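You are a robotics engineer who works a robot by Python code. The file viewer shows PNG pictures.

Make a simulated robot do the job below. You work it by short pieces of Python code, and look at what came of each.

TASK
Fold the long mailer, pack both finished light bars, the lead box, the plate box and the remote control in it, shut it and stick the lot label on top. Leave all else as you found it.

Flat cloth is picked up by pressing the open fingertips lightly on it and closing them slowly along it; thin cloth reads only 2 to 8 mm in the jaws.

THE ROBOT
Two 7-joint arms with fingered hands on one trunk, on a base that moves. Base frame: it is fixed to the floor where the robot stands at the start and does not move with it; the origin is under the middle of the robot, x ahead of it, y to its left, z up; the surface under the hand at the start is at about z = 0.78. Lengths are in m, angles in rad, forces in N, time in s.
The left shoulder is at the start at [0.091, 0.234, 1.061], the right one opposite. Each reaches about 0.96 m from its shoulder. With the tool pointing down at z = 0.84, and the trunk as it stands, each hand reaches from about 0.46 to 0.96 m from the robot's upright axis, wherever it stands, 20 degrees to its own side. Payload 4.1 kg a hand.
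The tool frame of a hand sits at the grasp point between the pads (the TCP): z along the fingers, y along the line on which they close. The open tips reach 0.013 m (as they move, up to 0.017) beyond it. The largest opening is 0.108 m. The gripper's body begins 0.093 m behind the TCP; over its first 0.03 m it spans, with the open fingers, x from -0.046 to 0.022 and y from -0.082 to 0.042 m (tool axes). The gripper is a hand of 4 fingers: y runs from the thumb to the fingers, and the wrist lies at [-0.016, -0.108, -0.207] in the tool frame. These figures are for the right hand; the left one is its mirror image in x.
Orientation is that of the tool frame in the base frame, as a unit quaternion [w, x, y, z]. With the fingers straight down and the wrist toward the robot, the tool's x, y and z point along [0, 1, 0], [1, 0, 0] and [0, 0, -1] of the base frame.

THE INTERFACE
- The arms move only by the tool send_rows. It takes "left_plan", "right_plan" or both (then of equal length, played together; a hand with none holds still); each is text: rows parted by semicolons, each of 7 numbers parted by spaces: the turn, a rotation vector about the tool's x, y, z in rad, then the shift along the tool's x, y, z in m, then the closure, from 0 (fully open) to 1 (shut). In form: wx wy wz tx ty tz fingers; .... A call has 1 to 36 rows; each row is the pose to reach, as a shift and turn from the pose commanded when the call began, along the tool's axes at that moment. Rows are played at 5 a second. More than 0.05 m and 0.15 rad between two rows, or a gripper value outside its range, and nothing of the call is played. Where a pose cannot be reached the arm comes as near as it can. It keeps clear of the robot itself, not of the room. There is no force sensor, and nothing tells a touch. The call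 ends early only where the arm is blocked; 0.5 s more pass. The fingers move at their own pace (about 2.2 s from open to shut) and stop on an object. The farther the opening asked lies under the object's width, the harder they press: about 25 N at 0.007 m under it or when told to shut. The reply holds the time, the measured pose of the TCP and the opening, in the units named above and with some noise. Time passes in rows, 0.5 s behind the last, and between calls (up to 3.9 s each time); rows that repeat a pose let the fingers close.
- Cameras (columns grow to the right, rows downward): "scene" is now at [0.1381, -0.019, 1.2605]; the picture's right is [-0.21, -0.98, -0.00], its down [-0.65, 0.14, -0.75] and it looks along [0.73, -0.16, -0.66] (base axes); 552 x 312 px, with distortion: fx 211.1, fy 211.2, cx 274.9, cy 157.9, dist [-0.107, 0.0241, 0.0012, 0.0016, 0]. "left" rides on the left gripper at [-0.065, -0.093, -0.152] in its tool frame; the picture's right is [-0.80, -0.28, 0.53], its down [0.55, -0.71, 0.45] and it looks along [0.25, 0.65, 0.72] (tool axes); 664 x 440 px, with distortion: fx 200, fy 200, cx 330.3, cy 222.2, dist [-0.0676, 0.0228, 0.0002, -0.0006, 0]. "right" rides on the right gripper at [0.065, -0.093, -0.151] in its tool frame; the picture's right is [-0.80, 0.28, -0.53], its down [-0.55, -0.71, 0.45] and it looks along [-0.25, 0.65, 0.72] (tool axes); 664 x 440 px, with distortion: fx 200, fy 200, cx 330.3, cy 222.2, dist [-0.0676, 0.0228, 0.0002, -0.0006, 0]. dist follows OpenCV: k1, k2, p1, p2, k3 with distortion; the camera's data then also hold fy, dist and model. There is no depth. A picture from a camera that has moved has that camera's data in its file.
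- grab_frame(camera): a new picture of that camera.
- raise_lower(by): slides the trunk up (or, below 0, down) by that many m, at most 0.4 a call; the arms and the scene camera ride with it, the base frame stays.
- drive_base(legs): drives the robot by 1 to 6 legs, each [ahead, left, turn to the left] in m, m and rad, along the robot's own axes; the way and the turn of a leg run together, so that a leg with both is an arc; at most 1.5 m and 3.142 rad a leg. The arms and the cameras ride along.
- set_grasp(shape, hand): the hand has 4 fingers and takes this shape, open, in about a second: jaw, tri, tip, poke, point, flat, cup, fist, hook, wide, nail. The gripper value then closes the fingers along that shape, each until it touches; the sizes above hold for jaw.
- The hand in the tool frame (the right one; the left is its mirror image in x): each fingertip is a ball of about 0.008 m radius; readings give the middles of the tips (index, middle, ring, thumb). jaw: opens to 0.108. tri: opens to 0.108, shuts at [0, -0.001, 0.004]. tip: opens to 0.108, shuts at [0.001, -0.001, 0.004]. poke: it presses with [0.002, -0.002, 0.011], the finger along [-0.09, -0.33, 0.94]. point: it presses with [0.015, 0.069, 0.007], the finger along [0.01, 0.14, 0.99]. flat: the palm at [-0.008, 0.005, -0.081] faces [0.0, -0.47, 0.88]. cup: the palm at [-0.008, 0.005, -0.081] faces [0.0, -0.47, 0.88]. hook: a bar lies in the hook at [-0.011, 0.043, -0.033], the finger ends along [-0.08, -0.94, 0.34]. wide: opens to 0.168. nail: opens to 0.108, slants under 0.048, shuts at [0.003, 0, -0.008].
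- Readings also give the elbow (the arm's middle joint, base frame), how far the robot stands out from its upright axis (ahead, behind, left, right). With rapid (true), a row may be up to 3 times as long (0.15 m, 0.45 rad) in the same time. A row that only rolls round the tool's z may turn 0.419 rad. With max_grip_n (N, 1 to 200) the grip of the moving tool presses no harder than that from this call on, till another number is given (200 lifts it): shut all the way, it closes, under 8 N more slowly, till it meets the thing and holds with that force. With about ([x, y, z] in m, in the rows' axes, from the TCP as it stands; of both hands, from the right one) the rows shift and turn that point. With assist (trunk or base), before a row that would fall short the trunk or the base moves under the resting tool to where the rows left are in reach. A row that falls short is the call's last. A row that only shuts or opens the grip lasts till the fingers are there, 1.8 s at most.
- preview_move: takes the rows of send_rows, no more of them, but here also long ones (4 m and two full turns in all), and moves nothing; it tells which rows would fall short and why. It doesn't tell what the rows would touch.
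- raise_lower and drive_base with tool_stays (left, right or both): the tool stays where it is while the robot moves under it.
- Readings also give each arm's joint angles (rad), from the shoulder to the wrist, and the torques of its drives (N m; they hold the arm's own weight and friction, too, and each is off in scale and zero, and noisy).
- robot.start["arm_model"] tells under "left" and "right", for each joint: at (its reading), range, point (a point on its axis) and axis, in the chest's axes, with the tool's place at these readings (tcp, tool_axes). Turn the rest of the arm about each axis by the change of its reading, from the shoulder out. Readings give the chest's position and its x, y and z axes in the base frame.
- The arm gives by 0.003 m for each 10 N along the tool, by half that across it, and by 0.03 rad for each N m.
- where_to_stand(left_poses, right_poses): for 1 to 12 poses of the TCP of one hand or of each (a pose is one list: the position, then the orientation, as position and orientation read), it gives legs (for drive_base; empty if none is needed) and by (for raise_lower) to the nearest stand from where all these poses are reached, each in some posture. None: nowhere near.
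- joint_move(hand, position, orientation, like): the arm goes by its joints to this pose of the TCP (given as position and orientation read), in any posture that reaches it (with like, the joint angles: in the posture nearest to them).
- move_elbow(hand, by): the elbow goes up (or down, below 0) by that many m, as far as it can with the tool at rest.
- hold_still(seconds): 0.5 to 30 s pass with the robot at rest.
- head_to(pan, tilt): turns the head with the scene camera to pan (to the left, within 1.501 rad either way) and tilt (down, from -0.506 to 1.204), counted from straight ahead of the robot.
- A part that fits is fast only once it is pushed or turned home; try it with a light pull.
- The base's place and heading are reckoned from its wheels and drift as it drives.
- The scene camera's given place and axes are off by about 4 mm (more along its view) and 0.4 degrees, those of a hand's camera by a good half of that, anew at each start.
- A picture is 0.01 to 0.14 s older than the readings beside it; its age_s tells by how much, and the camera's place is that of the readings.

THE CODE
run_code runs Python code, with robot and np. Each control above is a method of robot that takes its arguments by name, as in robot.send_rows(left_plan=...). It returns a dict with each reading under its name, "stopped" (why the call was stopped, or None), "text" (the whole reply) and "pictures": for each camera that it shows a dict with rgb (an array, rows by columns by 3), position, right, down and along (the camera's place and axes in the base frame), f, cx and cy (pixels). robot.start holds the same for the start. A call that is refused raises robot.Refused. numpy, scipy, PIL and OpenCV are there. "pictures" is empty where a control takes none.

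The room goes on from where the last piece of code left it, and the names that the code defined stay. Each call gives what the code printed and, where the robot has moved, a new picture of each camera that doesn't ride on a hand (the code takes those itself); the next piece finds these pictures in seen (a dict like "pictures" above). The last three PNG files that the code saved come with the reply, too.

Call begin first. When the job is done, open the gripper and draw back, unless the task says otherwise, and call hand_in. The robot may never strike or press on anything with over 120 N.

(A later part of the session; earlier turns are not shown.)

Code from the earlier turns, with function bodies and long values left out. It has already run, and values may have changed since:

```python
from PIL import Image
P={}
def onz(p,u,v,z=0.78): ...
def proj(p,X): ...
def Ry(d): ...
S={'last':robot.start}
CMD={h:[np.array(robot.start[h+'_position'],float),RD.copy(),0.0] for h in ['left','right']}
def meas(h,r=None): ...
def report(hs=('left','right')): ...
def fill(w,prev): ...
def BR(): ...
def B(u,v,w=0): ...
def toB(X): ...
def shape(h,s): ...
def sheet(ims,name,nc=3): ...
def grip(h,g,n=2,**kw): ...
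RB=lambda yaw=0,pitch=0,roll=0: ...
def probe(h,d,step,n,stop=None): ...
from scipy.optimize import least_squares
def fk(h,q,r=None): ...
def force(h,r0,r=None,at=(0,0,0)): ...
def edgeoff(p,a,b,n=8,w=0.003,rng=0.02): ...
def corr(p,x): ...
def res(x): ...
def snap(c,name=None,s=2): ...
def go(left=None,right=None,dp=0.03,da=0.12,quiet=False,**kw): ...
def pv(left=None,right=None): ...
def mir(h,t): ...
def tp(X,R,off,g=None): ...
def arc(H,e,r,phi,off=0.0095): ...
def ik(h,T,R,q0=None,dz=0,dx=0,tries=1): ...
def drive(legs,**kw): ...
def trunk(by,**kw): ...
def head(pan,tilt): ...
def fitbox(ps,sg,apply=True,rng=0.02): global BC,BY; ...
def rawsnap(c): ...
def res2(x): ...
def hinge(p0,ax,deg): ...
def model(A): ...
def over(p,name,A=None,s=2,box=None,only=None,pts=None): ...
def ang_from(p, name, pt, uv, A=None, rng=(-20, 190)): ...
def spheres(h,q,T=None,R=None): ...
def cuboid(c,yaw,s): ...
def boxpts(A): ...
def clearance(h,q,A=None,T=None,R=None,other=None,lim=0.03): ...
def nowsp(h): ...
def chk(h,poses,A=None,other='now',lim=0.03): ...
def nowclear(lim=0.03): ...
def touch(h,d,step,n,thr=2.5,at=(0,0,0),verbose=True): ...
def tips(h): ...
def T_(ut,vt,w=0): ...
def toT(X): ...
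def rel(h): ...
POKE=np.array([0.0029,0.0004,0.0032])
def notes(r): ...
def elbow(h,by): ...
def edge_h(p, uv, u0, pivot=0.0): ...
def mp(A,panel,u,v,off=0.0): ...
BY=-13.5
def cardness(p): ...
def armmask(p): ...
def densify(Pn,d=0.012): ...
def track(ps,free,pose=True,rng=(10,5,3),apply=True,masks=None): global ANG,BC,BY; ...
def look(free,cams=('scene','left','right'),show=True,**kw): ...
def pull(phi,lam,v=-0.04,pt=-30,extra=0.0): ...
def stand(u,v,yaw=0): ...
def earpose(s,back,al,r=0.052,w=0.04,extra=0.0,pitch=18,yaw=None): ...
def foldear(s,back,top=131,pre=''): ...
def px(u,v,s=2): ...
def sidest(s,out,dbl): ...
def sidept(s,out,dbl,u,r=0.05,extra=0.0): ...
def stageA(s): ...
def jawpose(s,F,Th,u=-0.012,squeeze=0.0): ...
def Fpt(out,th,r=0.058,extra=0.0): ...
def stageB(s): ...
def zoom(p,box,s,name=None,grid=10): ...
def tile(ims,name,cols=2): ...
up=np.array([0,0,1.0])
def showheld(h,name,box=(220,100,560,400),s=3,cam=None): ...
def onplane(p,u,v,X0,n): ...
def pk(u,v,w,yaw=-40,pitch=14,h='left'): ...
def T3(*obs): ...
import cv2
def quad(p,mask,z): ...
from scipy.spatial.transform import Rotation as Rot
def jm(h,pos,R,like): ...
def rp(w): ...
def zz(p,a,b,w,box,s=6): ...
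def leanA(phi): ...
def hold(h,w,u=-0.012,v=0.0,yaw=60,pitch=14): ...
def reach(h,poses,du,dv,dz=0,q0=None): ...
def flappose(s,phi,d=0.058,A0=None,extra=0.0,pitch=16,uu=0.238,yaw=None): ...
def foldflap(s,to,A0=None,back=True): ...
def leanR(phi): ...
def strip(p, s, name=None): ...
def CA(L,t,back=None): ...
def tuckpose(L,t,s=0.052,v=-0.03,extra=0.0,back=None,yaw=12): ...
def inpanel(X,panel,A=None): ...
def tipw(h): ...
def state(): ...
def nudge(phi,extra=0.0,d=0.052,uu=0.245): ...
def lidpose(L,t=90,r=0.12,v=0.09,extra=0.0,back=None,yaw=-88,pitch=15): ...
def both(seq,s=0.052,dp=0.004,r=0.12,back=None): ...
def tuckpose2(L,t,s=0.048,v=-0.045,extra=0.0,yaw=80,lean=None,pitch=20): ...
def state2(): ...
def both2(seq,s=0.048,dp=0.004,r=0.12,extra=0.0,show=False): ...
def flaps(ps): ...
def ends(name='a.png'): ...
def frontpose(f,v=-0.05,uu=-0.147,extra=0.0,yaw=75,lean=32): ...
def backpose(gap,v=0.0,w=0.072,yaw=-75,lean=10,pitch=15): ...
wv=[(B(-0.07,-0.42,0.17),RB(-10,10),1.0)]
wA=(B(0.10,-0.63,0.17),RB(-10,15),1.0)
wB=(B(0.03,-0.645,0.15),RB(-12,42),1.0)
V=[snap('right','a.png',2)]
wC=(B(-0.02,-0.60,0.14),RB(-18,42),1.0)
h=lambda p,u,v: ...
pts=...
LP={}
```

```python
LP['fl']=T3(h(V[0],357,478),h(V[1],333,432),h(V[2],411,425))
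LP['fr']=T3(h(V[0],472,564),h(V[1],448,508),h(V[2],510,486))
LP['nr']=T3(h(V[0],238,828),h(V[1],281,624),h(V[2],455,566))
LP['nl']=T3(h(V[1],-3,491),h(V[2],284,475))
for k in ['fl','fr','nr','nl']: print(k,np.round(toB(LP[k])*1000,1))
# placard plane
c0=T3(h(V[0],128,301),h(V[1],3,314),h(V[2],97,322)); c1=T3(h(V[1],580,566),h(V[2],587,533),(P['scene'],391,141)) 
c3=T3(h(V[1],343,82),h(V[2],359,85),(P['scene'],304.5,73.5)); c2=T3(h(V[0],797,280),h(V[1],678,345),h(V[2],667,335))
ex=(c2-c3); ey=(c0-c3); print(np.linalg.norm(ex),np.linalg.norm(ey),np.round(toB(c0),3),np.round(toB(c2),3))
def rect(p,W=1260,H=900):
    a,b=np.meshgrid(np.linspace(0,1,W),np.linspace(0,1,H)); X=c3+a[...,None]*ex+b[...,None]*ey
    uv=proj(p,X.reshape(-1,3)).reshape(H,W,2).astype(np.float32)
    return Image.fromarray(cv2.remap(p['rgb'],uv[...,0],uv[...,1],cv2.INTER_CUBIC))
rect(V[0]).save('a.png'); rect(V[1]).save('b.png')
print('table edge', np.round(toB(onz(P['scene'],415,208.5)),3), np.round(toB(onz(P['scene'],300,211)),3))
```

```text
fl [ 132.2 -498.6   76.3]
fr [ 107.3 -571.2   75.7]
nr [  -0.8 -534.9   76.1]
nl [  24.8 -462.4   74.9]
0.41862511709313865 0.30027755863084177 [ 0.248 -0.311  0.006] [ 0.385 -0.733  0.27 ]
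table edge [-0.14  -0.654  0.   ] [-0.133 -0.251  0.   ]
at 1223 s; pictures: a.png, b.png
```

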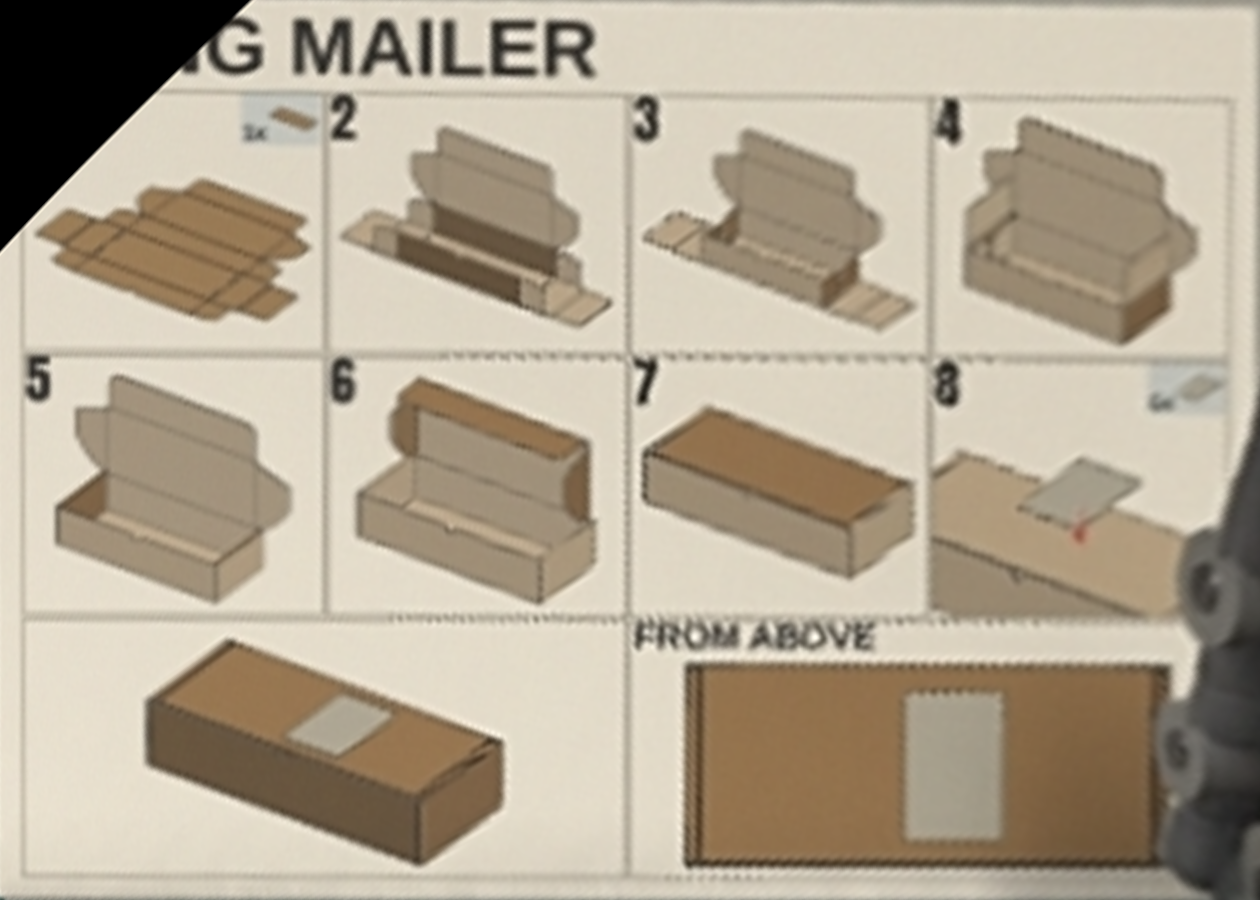

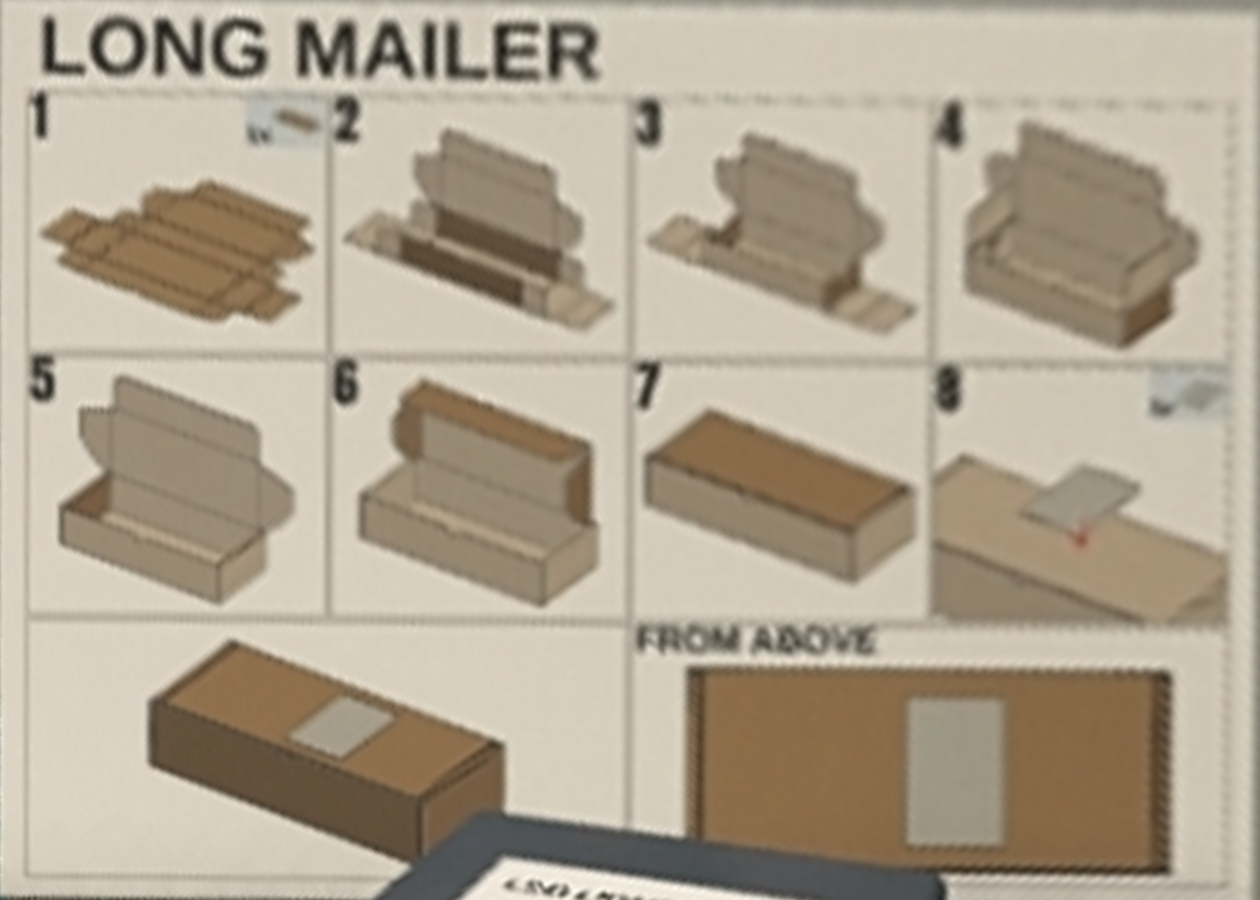

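```python
Lc=np.mean([LP[k] for k in ['fl','fr','nr','nl']],0); La=(LP['fl']+LP['fr']-LP['nl']-LP['nr']); La[2]=0; La/=np.linalg.norm(La)
Lyaw=np.degrees(np.arctan2(La[1],La[0]))-BY; Lb=np.cross(up,La); print(toB(Lc),Lyaw)
Lc[2]=0.78+0.0758
PIN=np.array([0.0,-0.0005,0.0035])
def pinchpose(back=0.0,dz=0.0,pitch=70,g=0.76,depth=0.012):
    return tp(Lc+La*(-0.057+depth-back)+dz*up,RB(Lyaw,pitch),PIN,g)
w=[pinchpose(0.05,0.06),pinchpose(0.045),pinchpose()]
chk('right',w,lim=0.04); pv(right=w)
def placepose(dz=0.0,pitch=70,depth=0.012,du=0.0):
    d=0.114-depth; t=np.radians(90-pitch)
    return tp(B(0.056-d*np.cos(t)+du,-0.019,0.086+d*np.sin(t)+dz),RB(0,pitch),PIN,None)
w2=[pinchpose(0.02,0.08),placepose(0.05),placepose()]
print(reach('right',w+w2,0,0)); print(reach('right',w+w2,-0.12,0)); print(reach('right',w+w2,-0.12,0.06))
```

```text
[ 0.0659 -0.5168  0.0757] -18.60759855971754
0 ikerr 0.0 margin 0.72 [ 0.1  0.6 -0.4  1.8 -1.4 -0.8  1.8] {}
1 ikerr 0.0 margin 0.88 [ 0.1  0.6 -0.5  1.6 -1.5 -0.9  2. ] {'table': ('cam', 25)}
2 ikerr 0.0 margin 0.93 [ 0.2  0.6 -0.5  1.5 -1.5 -0.9  2.1] {'disp': ('PIP', 32), 'table': ('wrist', 7)}
3 rows: ['every row is in reach']
[(0.0, 0.72, 1.8), (0.0, 0.88, 1.6), (0.0, 0.93, 1.5), (0.0, 0.76, 1.8), (0.0, 0.4, 1.5), (0.0, 0.42, 1.4)]
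[(0.0, 0.93, 1.4), (0.0, 0.85, 1.3), (0.0, 0.73, 1.1), (0.0, 0.94, 1.4), (0.0, 0.44, 1.1), (0.0, 0.41, 1.0)]
[(0.0, 0.94, 1.4), (0.0, 0.73, 1.2), (0.0, 0.6, 1.0), (0.0, 0.95, 1.3), (0.0, 0.55, 1.3), (0.0, 0.53, 1.2)]
at 1223 s; pictures: scene
```

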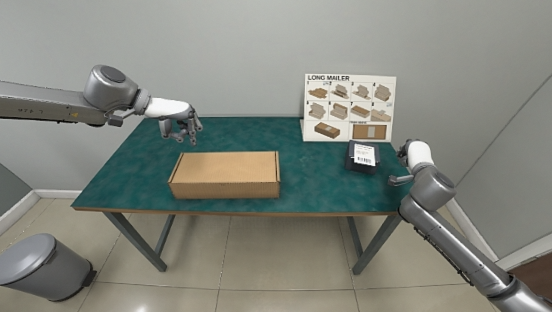

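```python
w=[pinchpose(0.05,0.06,65),pinchpose(0.045,0,65),pinchpose(0,0,65)]
sp=chk('right',w,lim=0.04); print([(s[2],s[1],np.round(toB(s[0]),3).tolist()) for s in sp if s[2] in ('wrist','cam')])
go(right=w[:1],dp=0.02,da=0.08); go(right=[w[1]]*2,dp=0.012)
def labpts(): return [LP[k] for k in ['fl','fr','nr','nl']]
def showlab(name='a.png',box=(220,170,440,330),s=5,c='right'):
    p=snap(c); T,R=meas('right'); tp_=[T+R@np.array(x) for x in S['last']['right_fingertips']]
    over(p,name,s=s,box=box,only=[],pts=labpts()+tp_); return p
p=showlab(); 
lf=lambda X:np.round(np.array([(X-Lc)@La,(X-Lc)@Lb,(X-Lc)[2]])*1000,1)
print([lf(B(*t)) for t in tips('right')])
snap('left','left.png',2);
```

```text
0 ikerr 0.0 margin 0.66 [ 0.1  0.5 -0.4  1.9 -1.2 -0.8  1.6] {}
1 ikerr 0.0 margin 0.82 [ 0.1  0.5 -0.4  1.7 -1.4 -0.8  1.8] {'table': ('cam', 39)}
2 ikerr 0.0 margin 0.93 [ 0.2  0.5 -0.4  1.6 -1.4 -0.7  1.9] {'disp': ('PIP', 33), 'table': ('wrist', 9)}
[('cam', 0.026, [-0.138, -0.375, 0.054]), ('cam', 0.015, [-0.146, -0.414, 0.07]), ('wrist', 0.045, [-0.207, -0.437, 0.081]), ('wrist', 0.045, [-0.203, -0.453, 0.039]), ('wrist', 0.045, [-0.199, -0.47, -0.002])]
right pos [ 0.539  -0.4298  0.9184] err mm [ 0.  -2.1  0.7] deg [-0.   0.   0.1] gap 0.0248 q [ 0.09  0.52 -0.38  1.86 -1.2  -0.79  1.57]
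right pos [ 0.543  -0.4312  0.8568] err mm [-0.3 -1.  -0.9] deg [-0.2 -0.   0.2] gap 0.0248 q [ 0.06  0.51 -0.39  1.7  -1.42 -0.75  1.83]
[array([-79.9,   8. ,  18. ]), array([-80.9, -11.6,  18.5]), array([-82.8, -27.9,  20.1]), array([-99. ,  -1.4, -18.8])]
at 1227 s; pictures: scene, a.png, left.png
```

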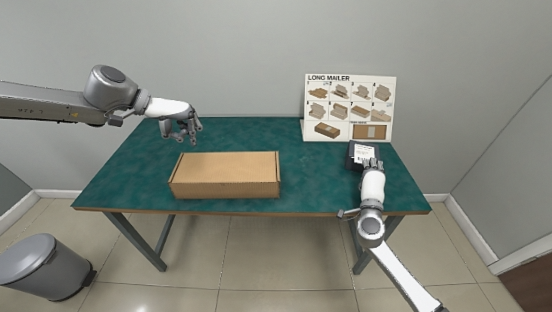

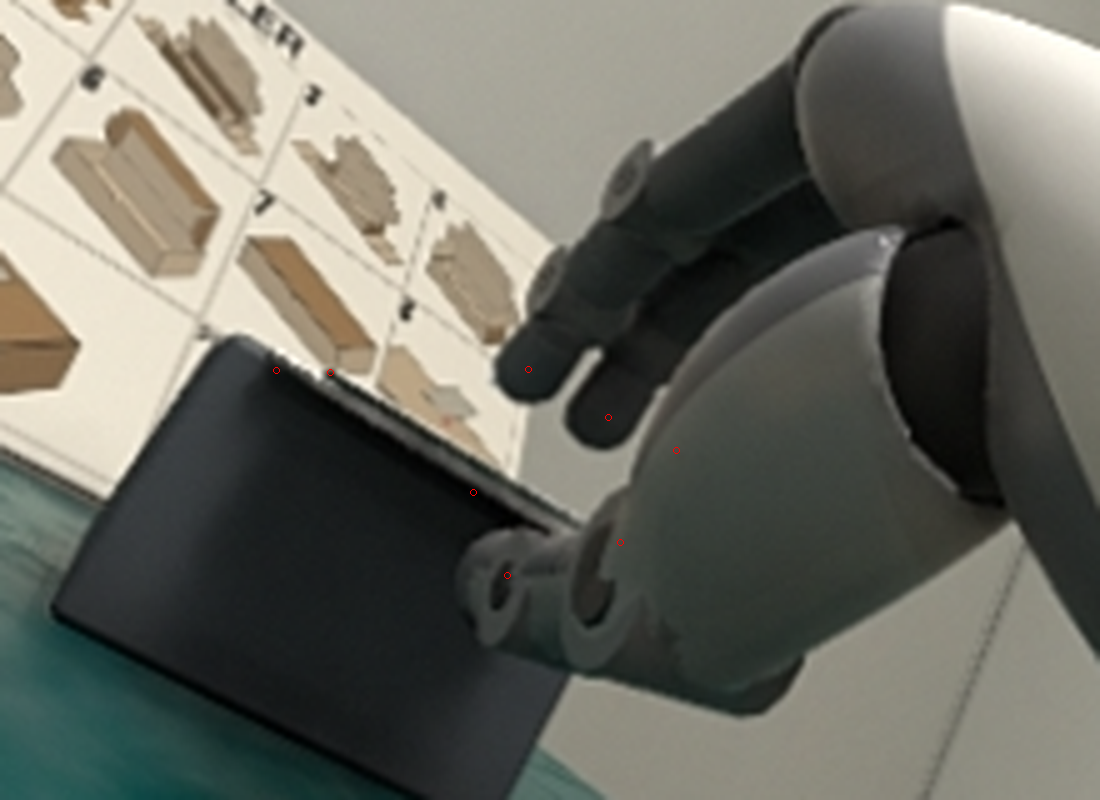

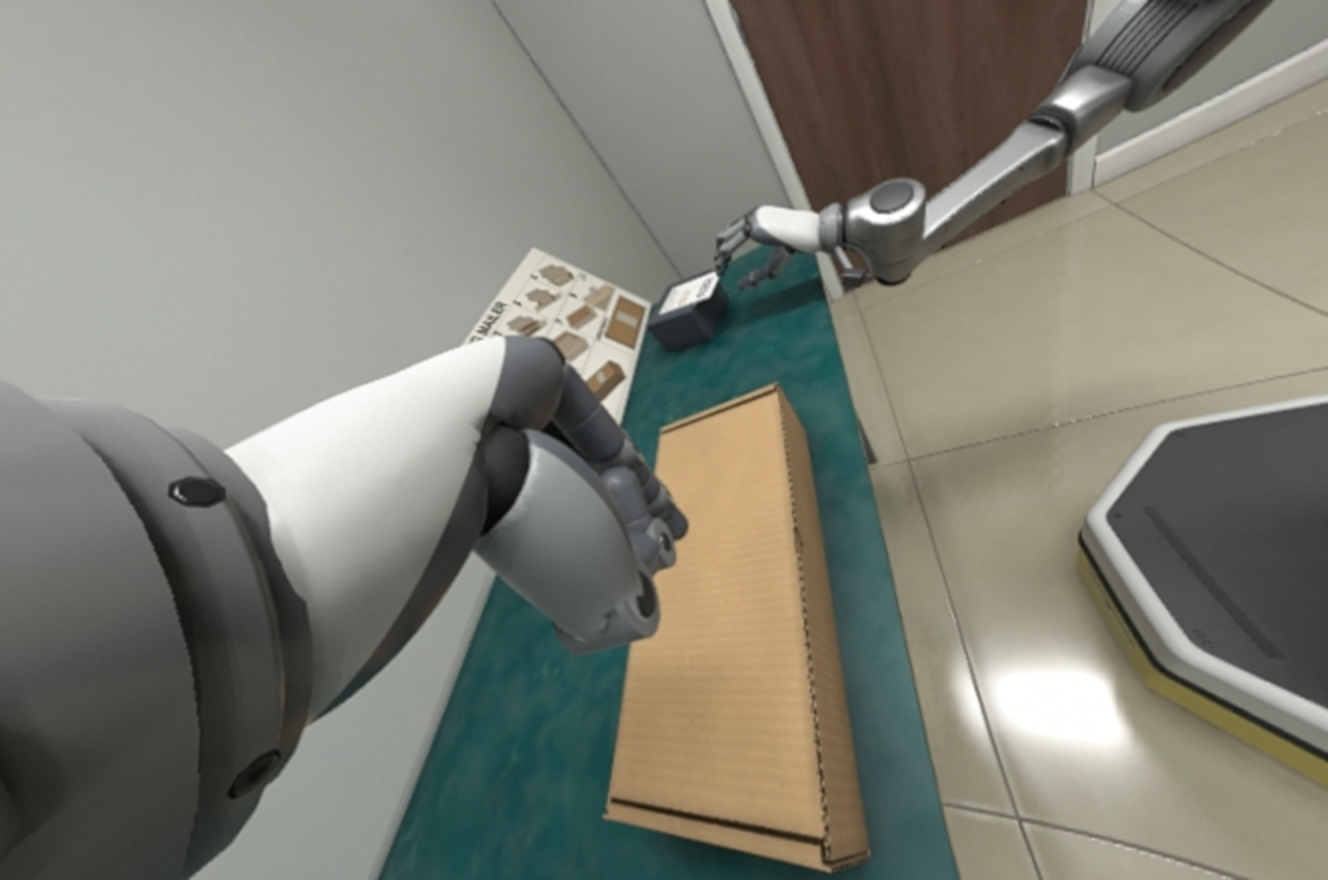

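```python
wl=[(B(0.07,-0.21,0.16),RB(-75,30),None)]
chk('left',wl,lim=0.05); go(left=wl*2,dp=0.03)
go(right=[pinchpose(0.02,0,65)]*2,dp=0.006)
print([lf(B(*t)) for t in tips('right')])
p=snap('left','left.png',2); zoom(p,(330,60,530,220),6,'a.png',grid=False); showlab('b.png');
```

```text
0 ikerr 0.0 margin 0.88 [ 1.4  0.7 -1.7  1.3  0.1  0.4  1.4] {}
left pos [ 0.6887 -0.1774  0.9422] err mm [ 0.4 -0.7  2.2] deg [-0.  -0.   0.2] gap 0.0 q [ 1.4   0.71 -1.68  1.29  0.12  0.4   1.37]
right pos [ 0.5633 -0.4433  0.8569] err mm [-1.7 -0.6 -0.8] deg [-0.   0.   0.1] gap 0.0248 q [ 0.11  0.51 -0.38  1.64 -1.41 -0.73  1.86]
[array([-56.2,   7.7,  18.1]), array([-57.3, -11.9,  18.6]), array([-59.1, -28.2,  20.1]), array([-75.4,  -1.7, -18.7])]
at 1232 s; pictures: scene, left.png, a.png, b.png
```

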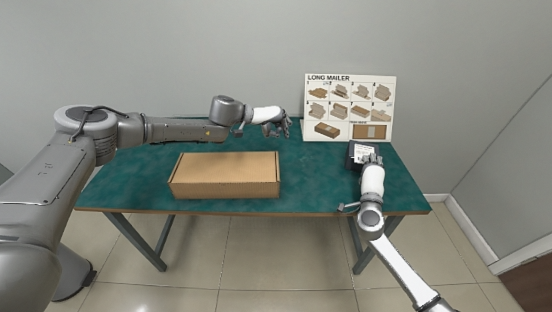

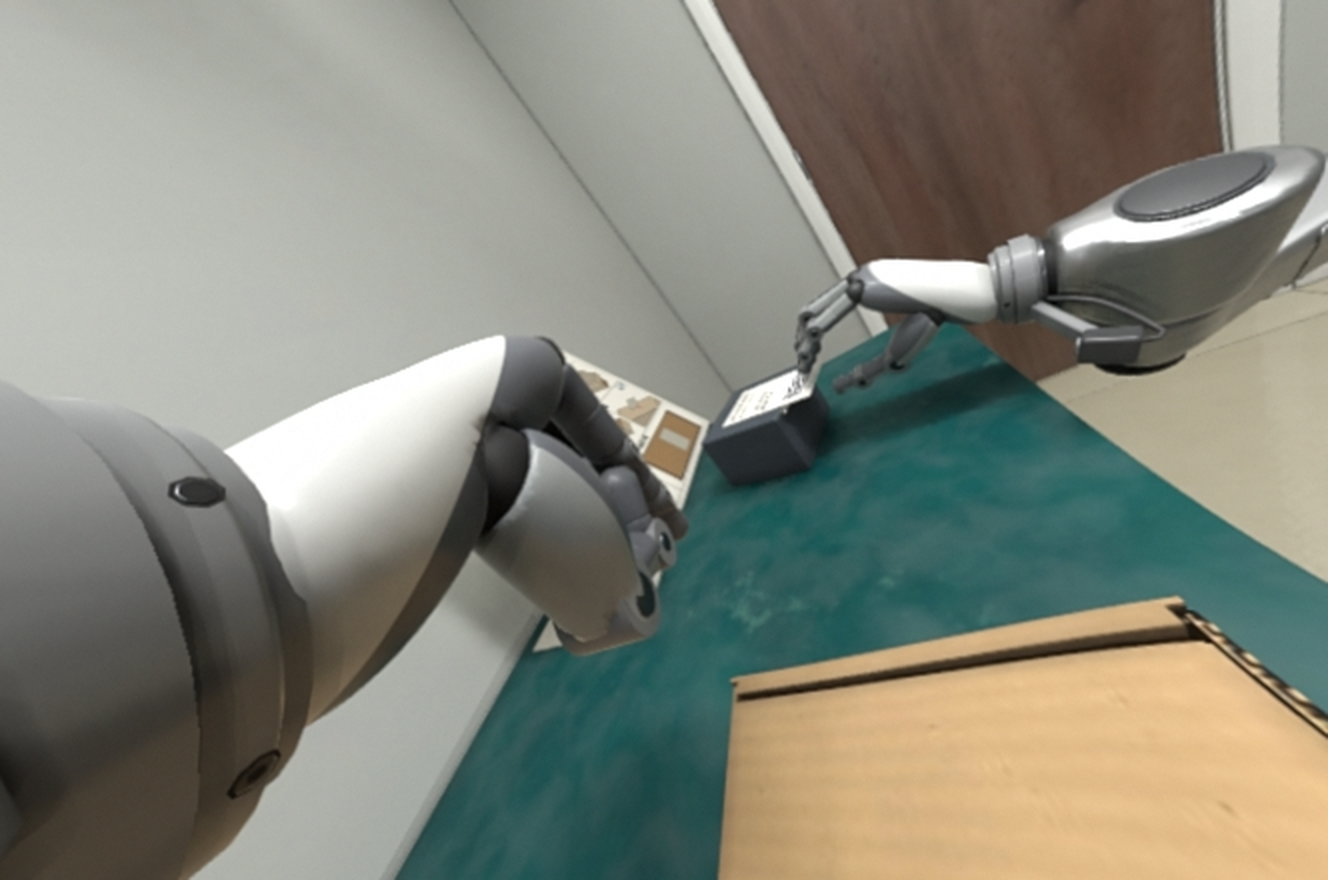

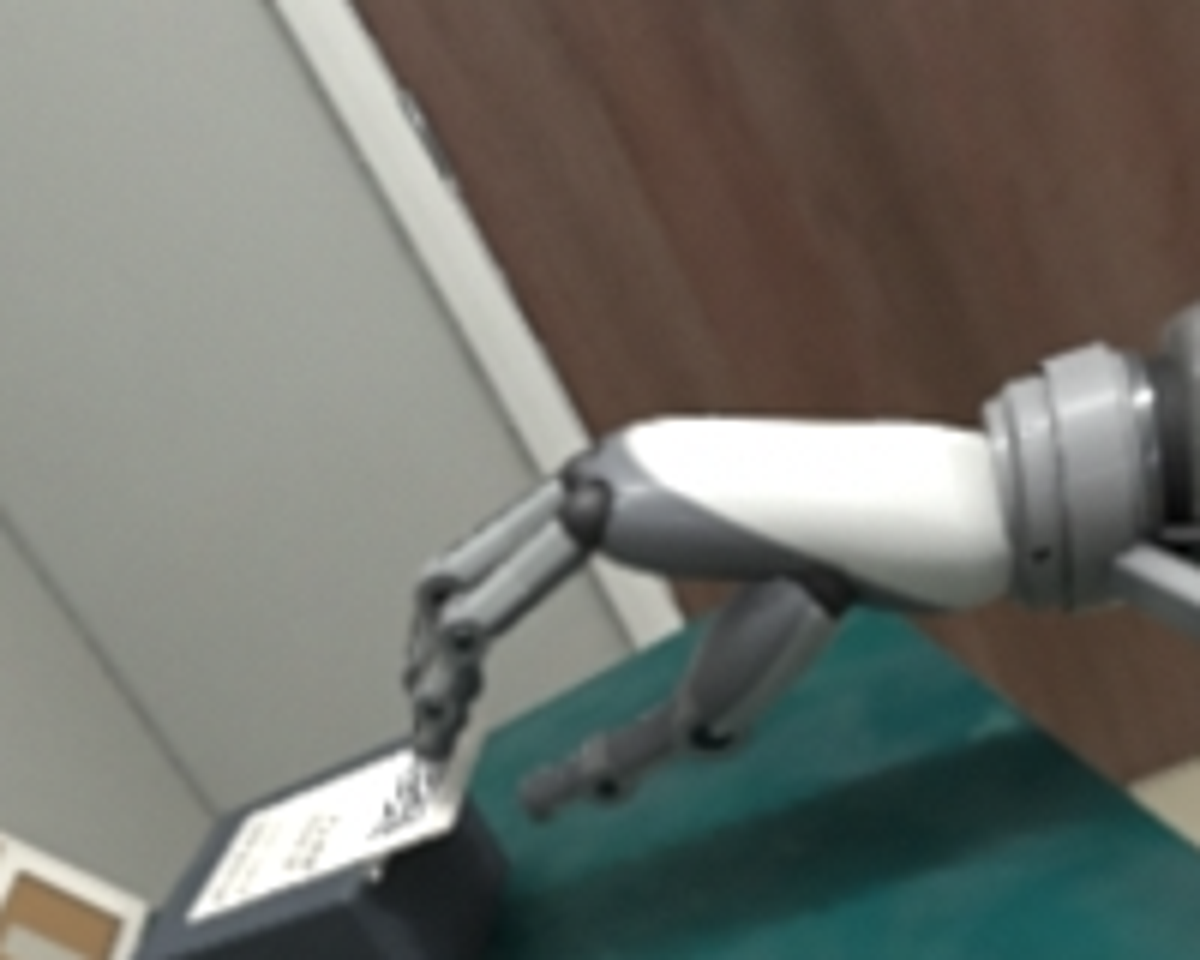

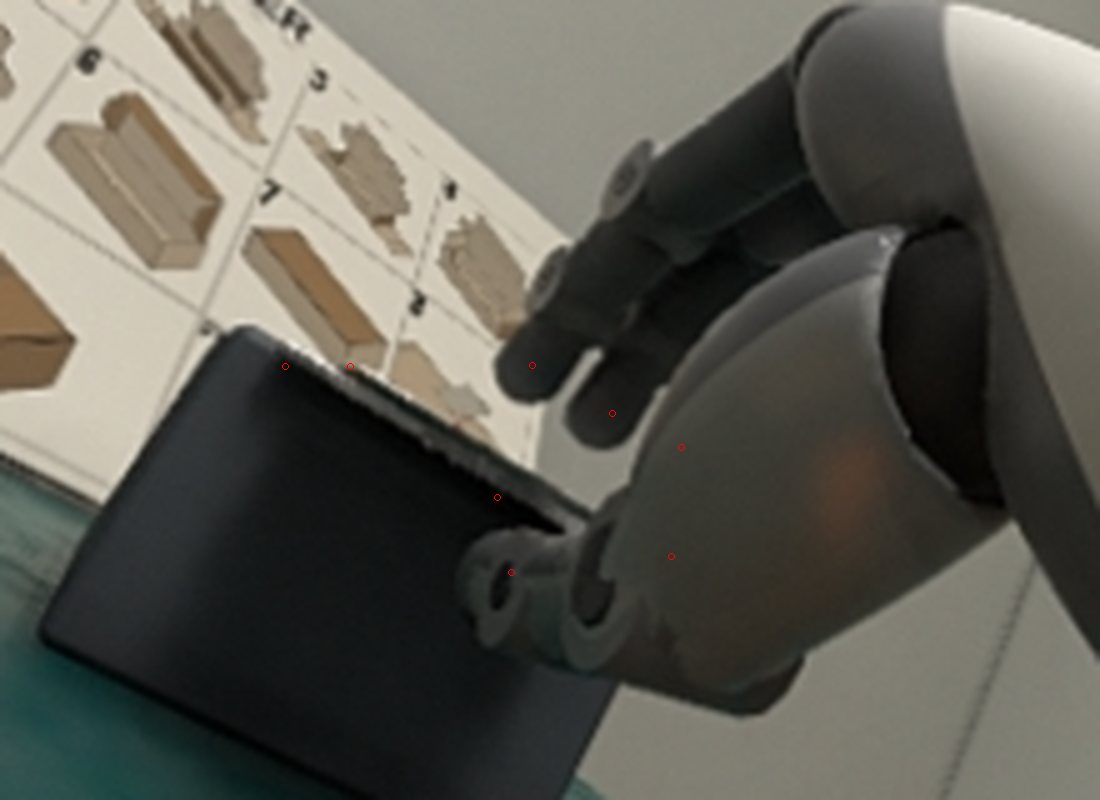

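```python
go(right=[pinchpose(-0.002,0,65)]*2,dp=0.004)
print([lf(B(*t)) for t in tips('right')])
go(right=[pinchpose(-0.002,0,65,g=0.88)]*2,max_grip_n=7)
print([lf(B(*t)) for t in tips('right')])
p=snap('left'); a=zoom(p,(340,130,480,240),6,None,grid=False)
grip('right',1.0,max_grip_n=7); S['last']=robot.hold_still(seconds=1.0); report(['right'])
print([lf(B(*t)) for t in tips('right')])
p=snap('left'); b=zoom(p,(340,130,480,240),6,None,grid=False); tile([a,b],'a.png',2); showlab('b.png');
```

```text
right pos [ 0.5839 -0.4542  0.8565] err mm [-0.1 -0.5 -1.2] deg [ 0.  -0.   0.2] gap 0.0248 q [ 0.16  0.51 -0.38  1.57 -1.42 -0.71  1.88]
[array([-32.9,   8.5,  17.8]), array([-34. , -11.1,  18.2]), array([-35.8, -27.4,  19.7]), array([-52.1,  -0.8, -19.1])]
right pos [ 0.5835 -0.4542  0.8565] err mm [-0.5 -0.5 -1.2] deg [-0.   0.   0.1] gap 0.0137 q [ 0.16  0.51 -0.38  1.57 -1.42 -0.71  1.88]
[array([-36.3,   7.5,  10.3]), array([-36.1, -10.3,  11.7]), array([-38.8, -27.7,  13.9]), array([-48.7,   0.2, -14.2])]
right pos [ 0.5845 -0.4534  0.8572] err mm [ 0.5  0.3 -0.5] deg [-0.2 -0.  -0.1] gap 0.0 q [ 0.16  0.51 -0.38  1.57 -1.42 -0.71  1.89]
[array([-39.5,   9.3,   5.6]), array([-39.5,  -9.7,   5.4]), array([-43.4, -25.9,   5.5]), array([-46.4,   0.9,  -8. ])]
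at 1237 s; pictures: scene, a.png, b.png
```

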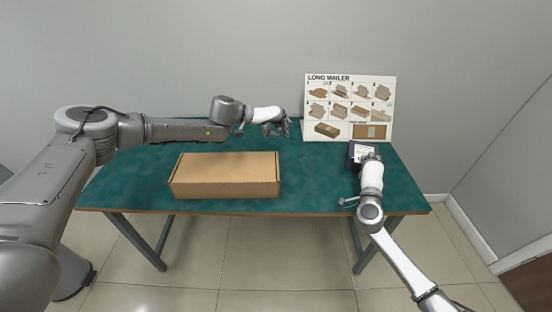

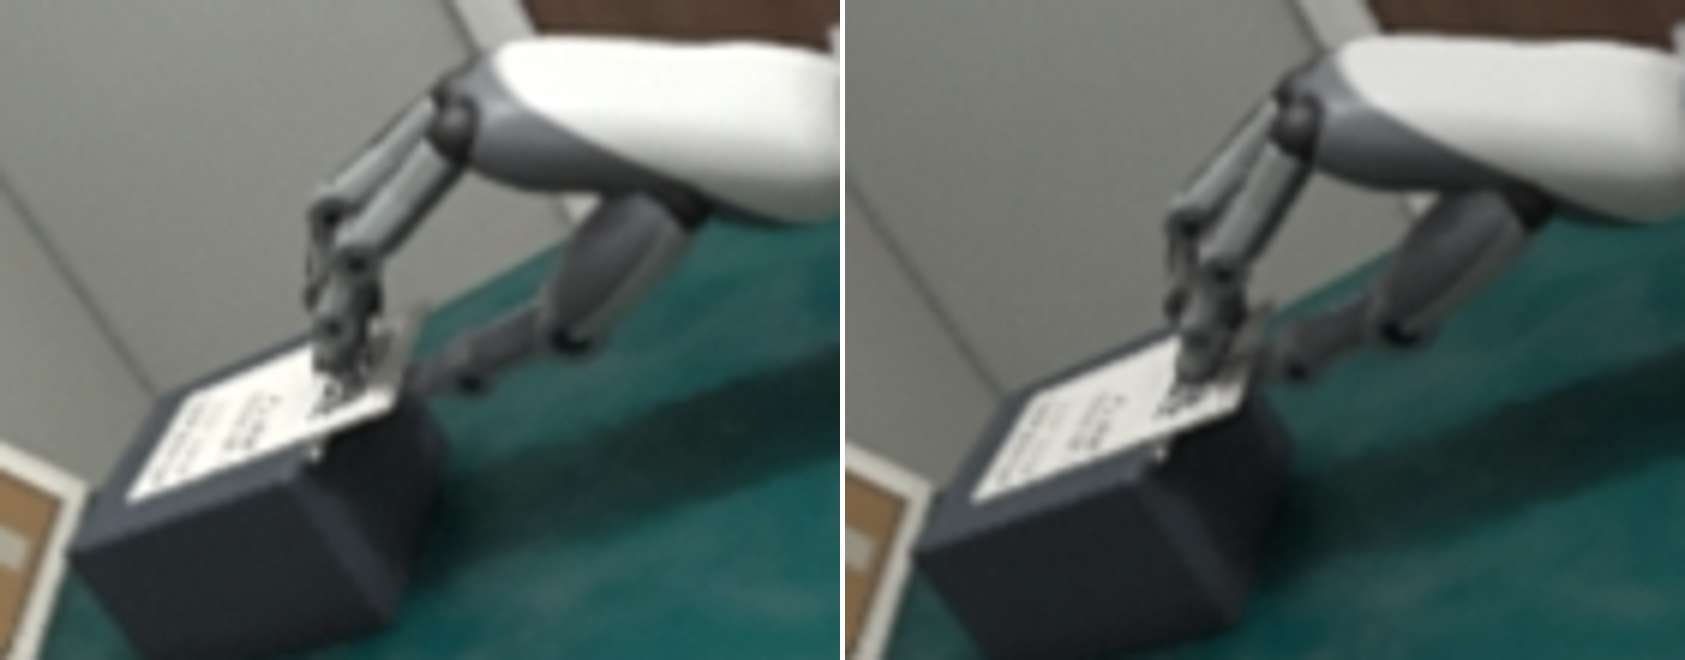

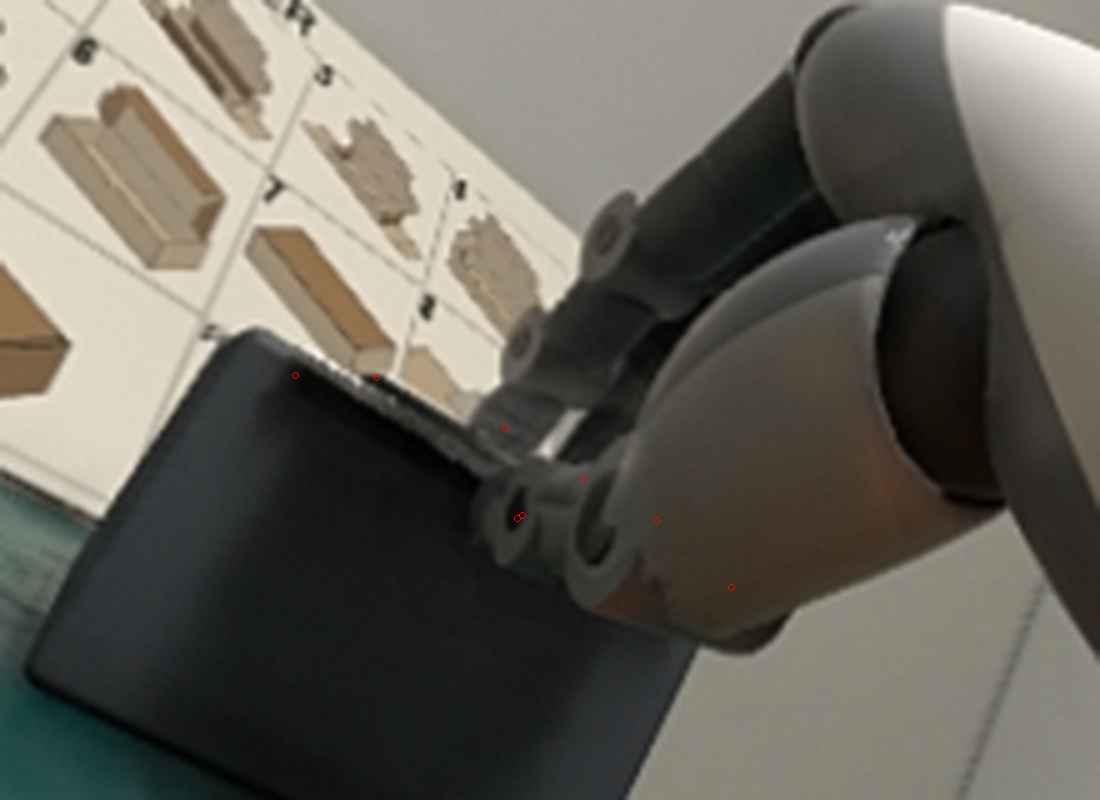

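```python
pr,Rr,_=CMD['right']
go(right=[(pr+0.015*up,Rr,1.0)]*2,dp=0.002)
print([lf(B(*t)) for t in tips('right')])
p=snap('left'); zoom(p,(340,130,480,240),7,'a.png',grid=False); showlab('b.png');
```

```text
right pos [ 0.5833 -0.4537  0.8717] err mm [-0.7 -0.  -1. ] deg [-0.   0.1 -0. ] gap 0.0 q [ 0.16  0.52 -0.38  1.61 -1.36 -0.72  1.82]
[array([-40.4,   8.1,  19.2]), array([-40.4, -10.6,  19.9]), array([-43.8, -27.5,  18.6]), array([-47.3,   0.1,   6.5])]
at 1240 s; pictures: scene, a.png, b.png
```

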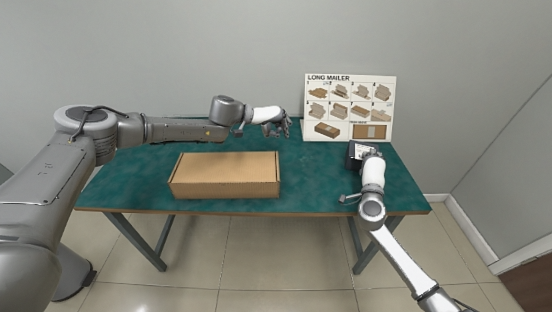

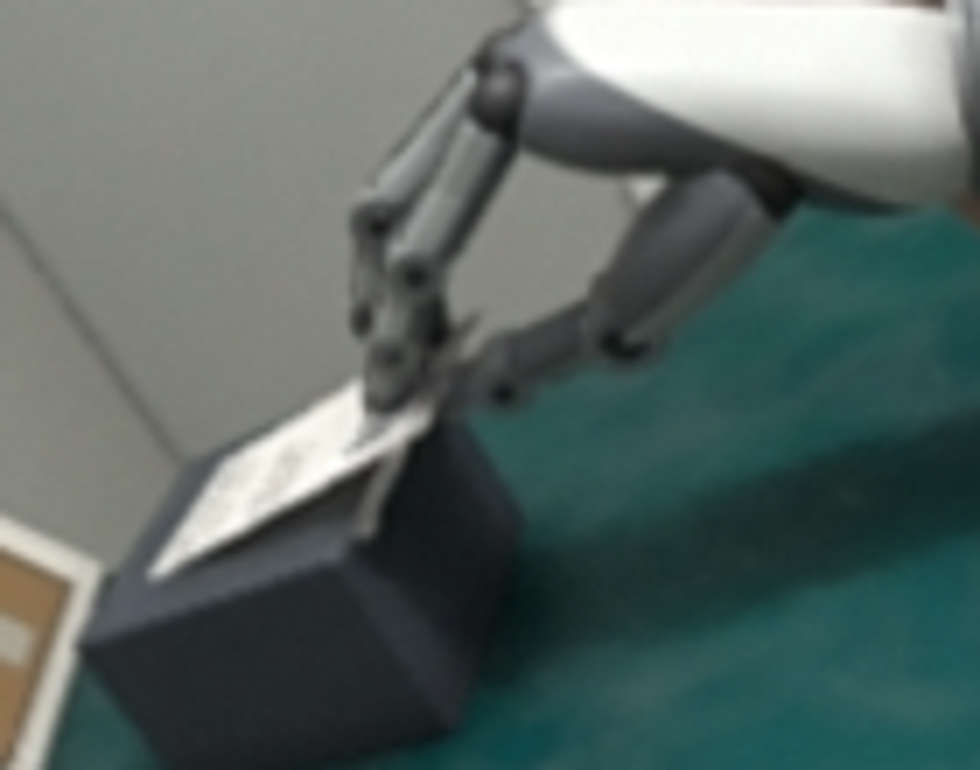

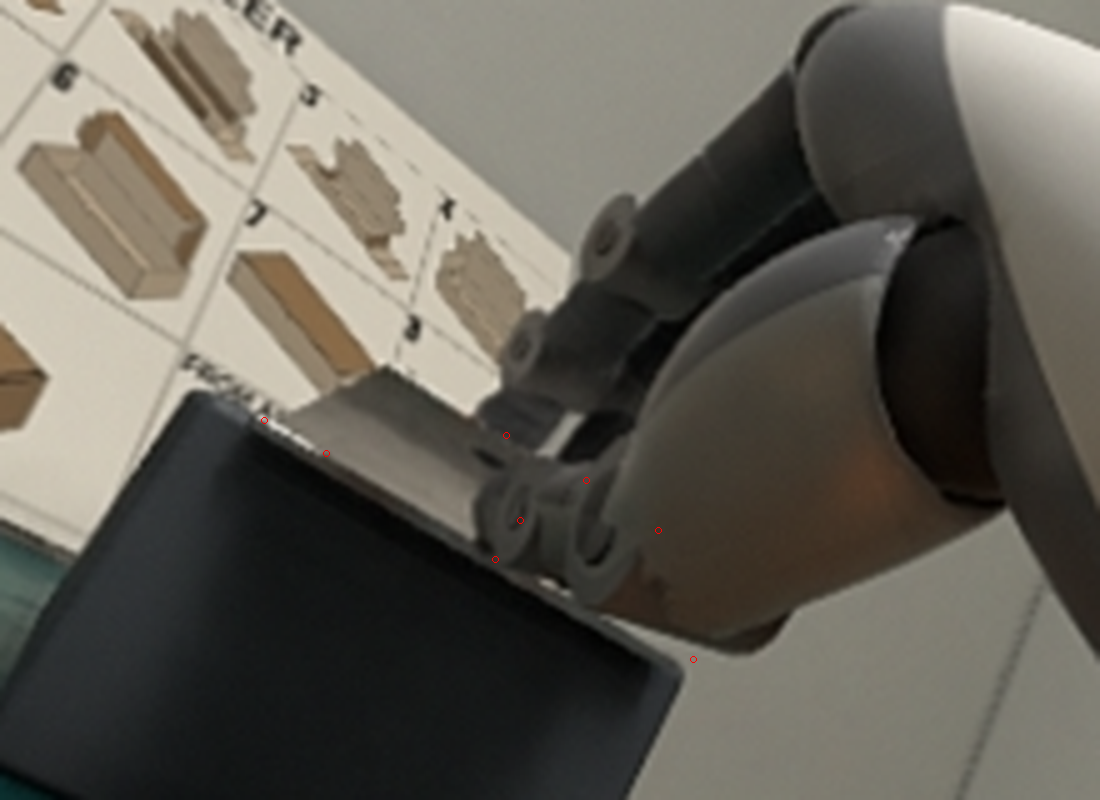

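```python
go(right=[(pr+0.04*up+0.003*La,Rr,1.0)]*2,dp=0.003)
p=snap('left'); a=zoom(p,(330,110,490,250),5,None,grid=False)
go(right=[(pr+0.075*up+0.006*La,Rr,1.0)]*2,dp=0.004)
p=snap('left'); b=zoom(p,(330,110,490,250),5,None,grid=False); tile([a,b],'a.png',2); showlab('b.png',box=(200,170,440,350),s=4);
print([lf(B(*t)) for t in tips('right')])
```

```text
right pos [ 0.5889 -0.4549  0.897 ] err mm [ 2.3  0.3 -0.7] deg [-0.   0.1 -0. ] gap 0.0002 q [ 0.18  0.52 -0.36  1.66 -1.27 -0.71  1.72]
right pos [ 0.5889 -0.4561  0.9321] err mm [-0.3  0.6 -0.6] deg [-0.   0.   0.1] gap 0.0 q [ 0.21  0.52 -0.34  1.74 -1.15 -0.73  1.57]
[array([-34.4,   8.8,  79.6]), array([-34.7,  -9.3,  79.3]), array([-39.4, -26.5,  79.3]), array([-42. ,   0.9,  67.8])]
at 1245 s; pictures: scene, a.png, b.png
```

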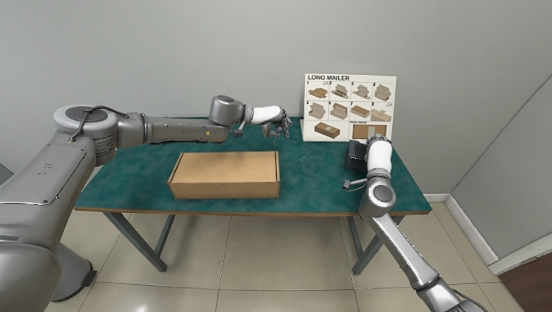

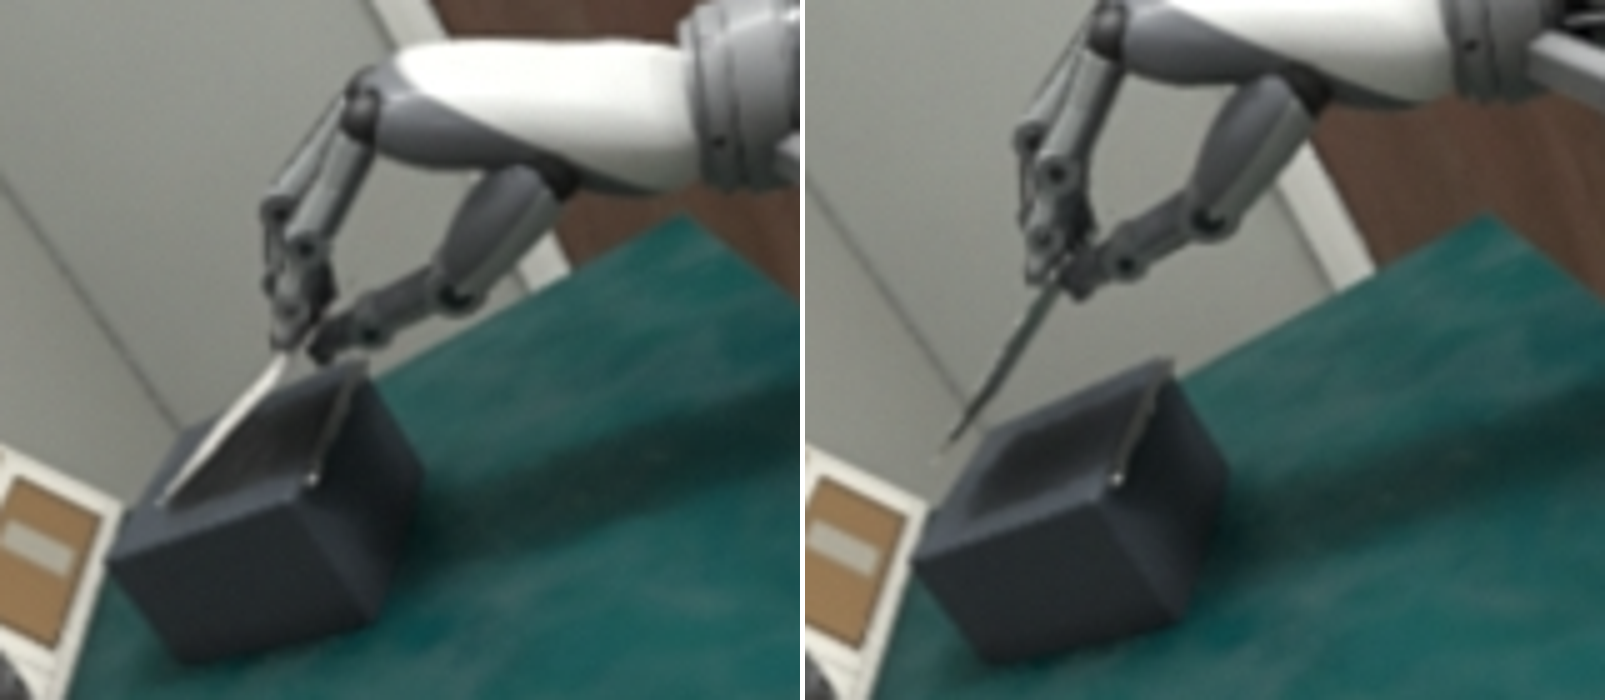

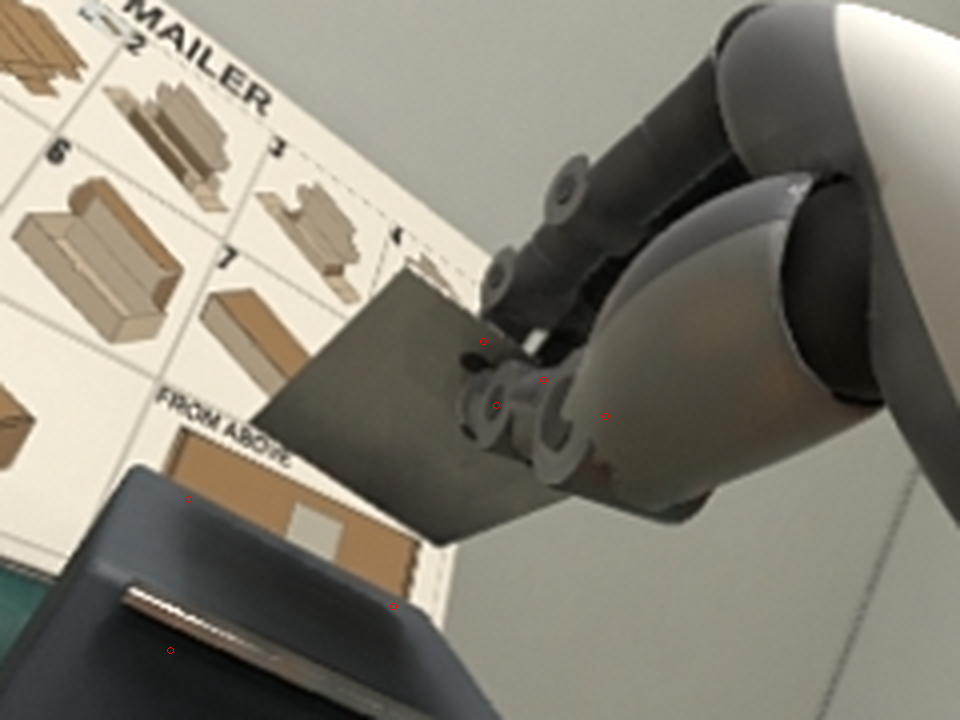

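```python
LW,LL=0.0765,0.114
LCN=dict(nl=(0,LW/2),nr=(0,-LW/2),fl=(LL,LW/2),fr=(LL,-LW/2))
R0t=np.array([[0,0,1],[1,0,0],[0,1,0]],float).T  # label axes (a,b,n) in tool: a=z, b=x, n=y
def labcorners(x,T,R):
    Rl=Rot.from_rotvec(x[3:]).as_matrix()@R0t
    return {k:T+R@(x[:3]+Rl@np.array([a,b,0])) for k,(a,b) in LCN.items()},R@Rl
def fitlab(obs,x0=None):
    T,R=meas('right'); x0=np.array([0,0,-0.011,0,0,0.]) if x0 is None else x0
    def f(x):
        C,Rl=labcorners(x,T,R); o=[]
        for p,k,u,v in obs: o+=list(proj(p,C[k])[0]-[u,v])
        o.append((T+R@PIN-C['nl'])@Rl[:,2]/0.0015); o.append(x[0]/0.004); o.append((x[2]+0.011)/0.004)
        return o
    o=least_squares(f,x0); C,Rl=labcorners(o.x,T,R)
    print('res',np.round(o.fun,1),'x',np.round(o.x[:3]*1000,1),np.round(np.degrees(o.x[3:]),1)); print({k:np.round(toB(c)*1000).tolist() for k,c in C.items()})
    return o.x
pr_=P['right']; pl_=P['left']
XL=fitlab([(pr_,'nl',301.6,235.9),(pr_,'fl',262.4,274.9),(pr_,'fr',309.6,306.4),(pl_,'fl',355.6,202.8)])
```

```text
res [ 0.  -0.1 -0.4  0.1  0.3  0.1 -0.3 -0.3  0.2 -0.4  0.2] x [ -1.7  -0.2 -10.1] [ 2.7 -0.6  5. ]
{'nl': [32.0, -467.0, 159.0], 'nr': [4.0, -538.0, 153.0], 'fl': [127.0, -500.0, 106.0], 'fr': [100.0, -571.0, 100.0]}
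at 1245 s; pictures: none, as the robot has not moved
```

```python
def labpose(x,tilt=22.5,dz=0.0,du=0.0,dv=0.0,wl=0.0865,g=1.0):
    Rl_t=Rot.from_rotvec(x[3:]).as_matrix()@R0t
    Rl=BR()@Ry(tilt); R=Rl@Rl_t.T
    far=B(0.056+du,-0.019+dv,wl+dz); near=far-Rl[:,0]*LL
    return (near-R@x[:3],R,g)
def leftpoke(u,v,w,yaw=-85,pitch=18): return tp(B(u,v,w),RB(yaw,pitch),mir('left',POKE))
wl=[leftpoke(0.06,0.10,0.16)]
wr=[(CMD['right'][0]+0.03*up-0.03*La,CMD['right'][1],1.0),labpose(XL,dz=0.06,dv=-0.2),labpose(XL,dz=0.04)]
sl=chk('left',wl); chk('right',wr+[labpose(XL)],other=sl,lim=0.04)
pv(right=wr+[labpose(XL)])
```

```text
0 ikerr 0.0 margin 0.78 [ 1.2  1.  -1.4  0.9 -0.4  1.2  1.5] {}
0 ikerr 0.0 margin 0.64 [ 0.2  0.5 -0.3  1.9 -1.1 -0.7  1.4] {}
1 ikerr 0.0 margin 0.62 [ 0.3  0.4 -0.8  1.9 -1.2 -0.9  1.4] {}
2 ikerr 0.0 margin 0.45 [ 0.6  0.1 -1.1  1.5 -1.3 -1.2  1.5] {}
3 ikerr 0.0 margin 0.45 [ 0.6  0.  -1.2  1.4 -1.3 -1.2  1.6] {'front': ('thMCP', 23), 'lid': ('thMCP', 25), 'tuck': ('thMCP', 25)}
6 rows: ['every row is in reach']
at 1245 s; pictures: scene
```

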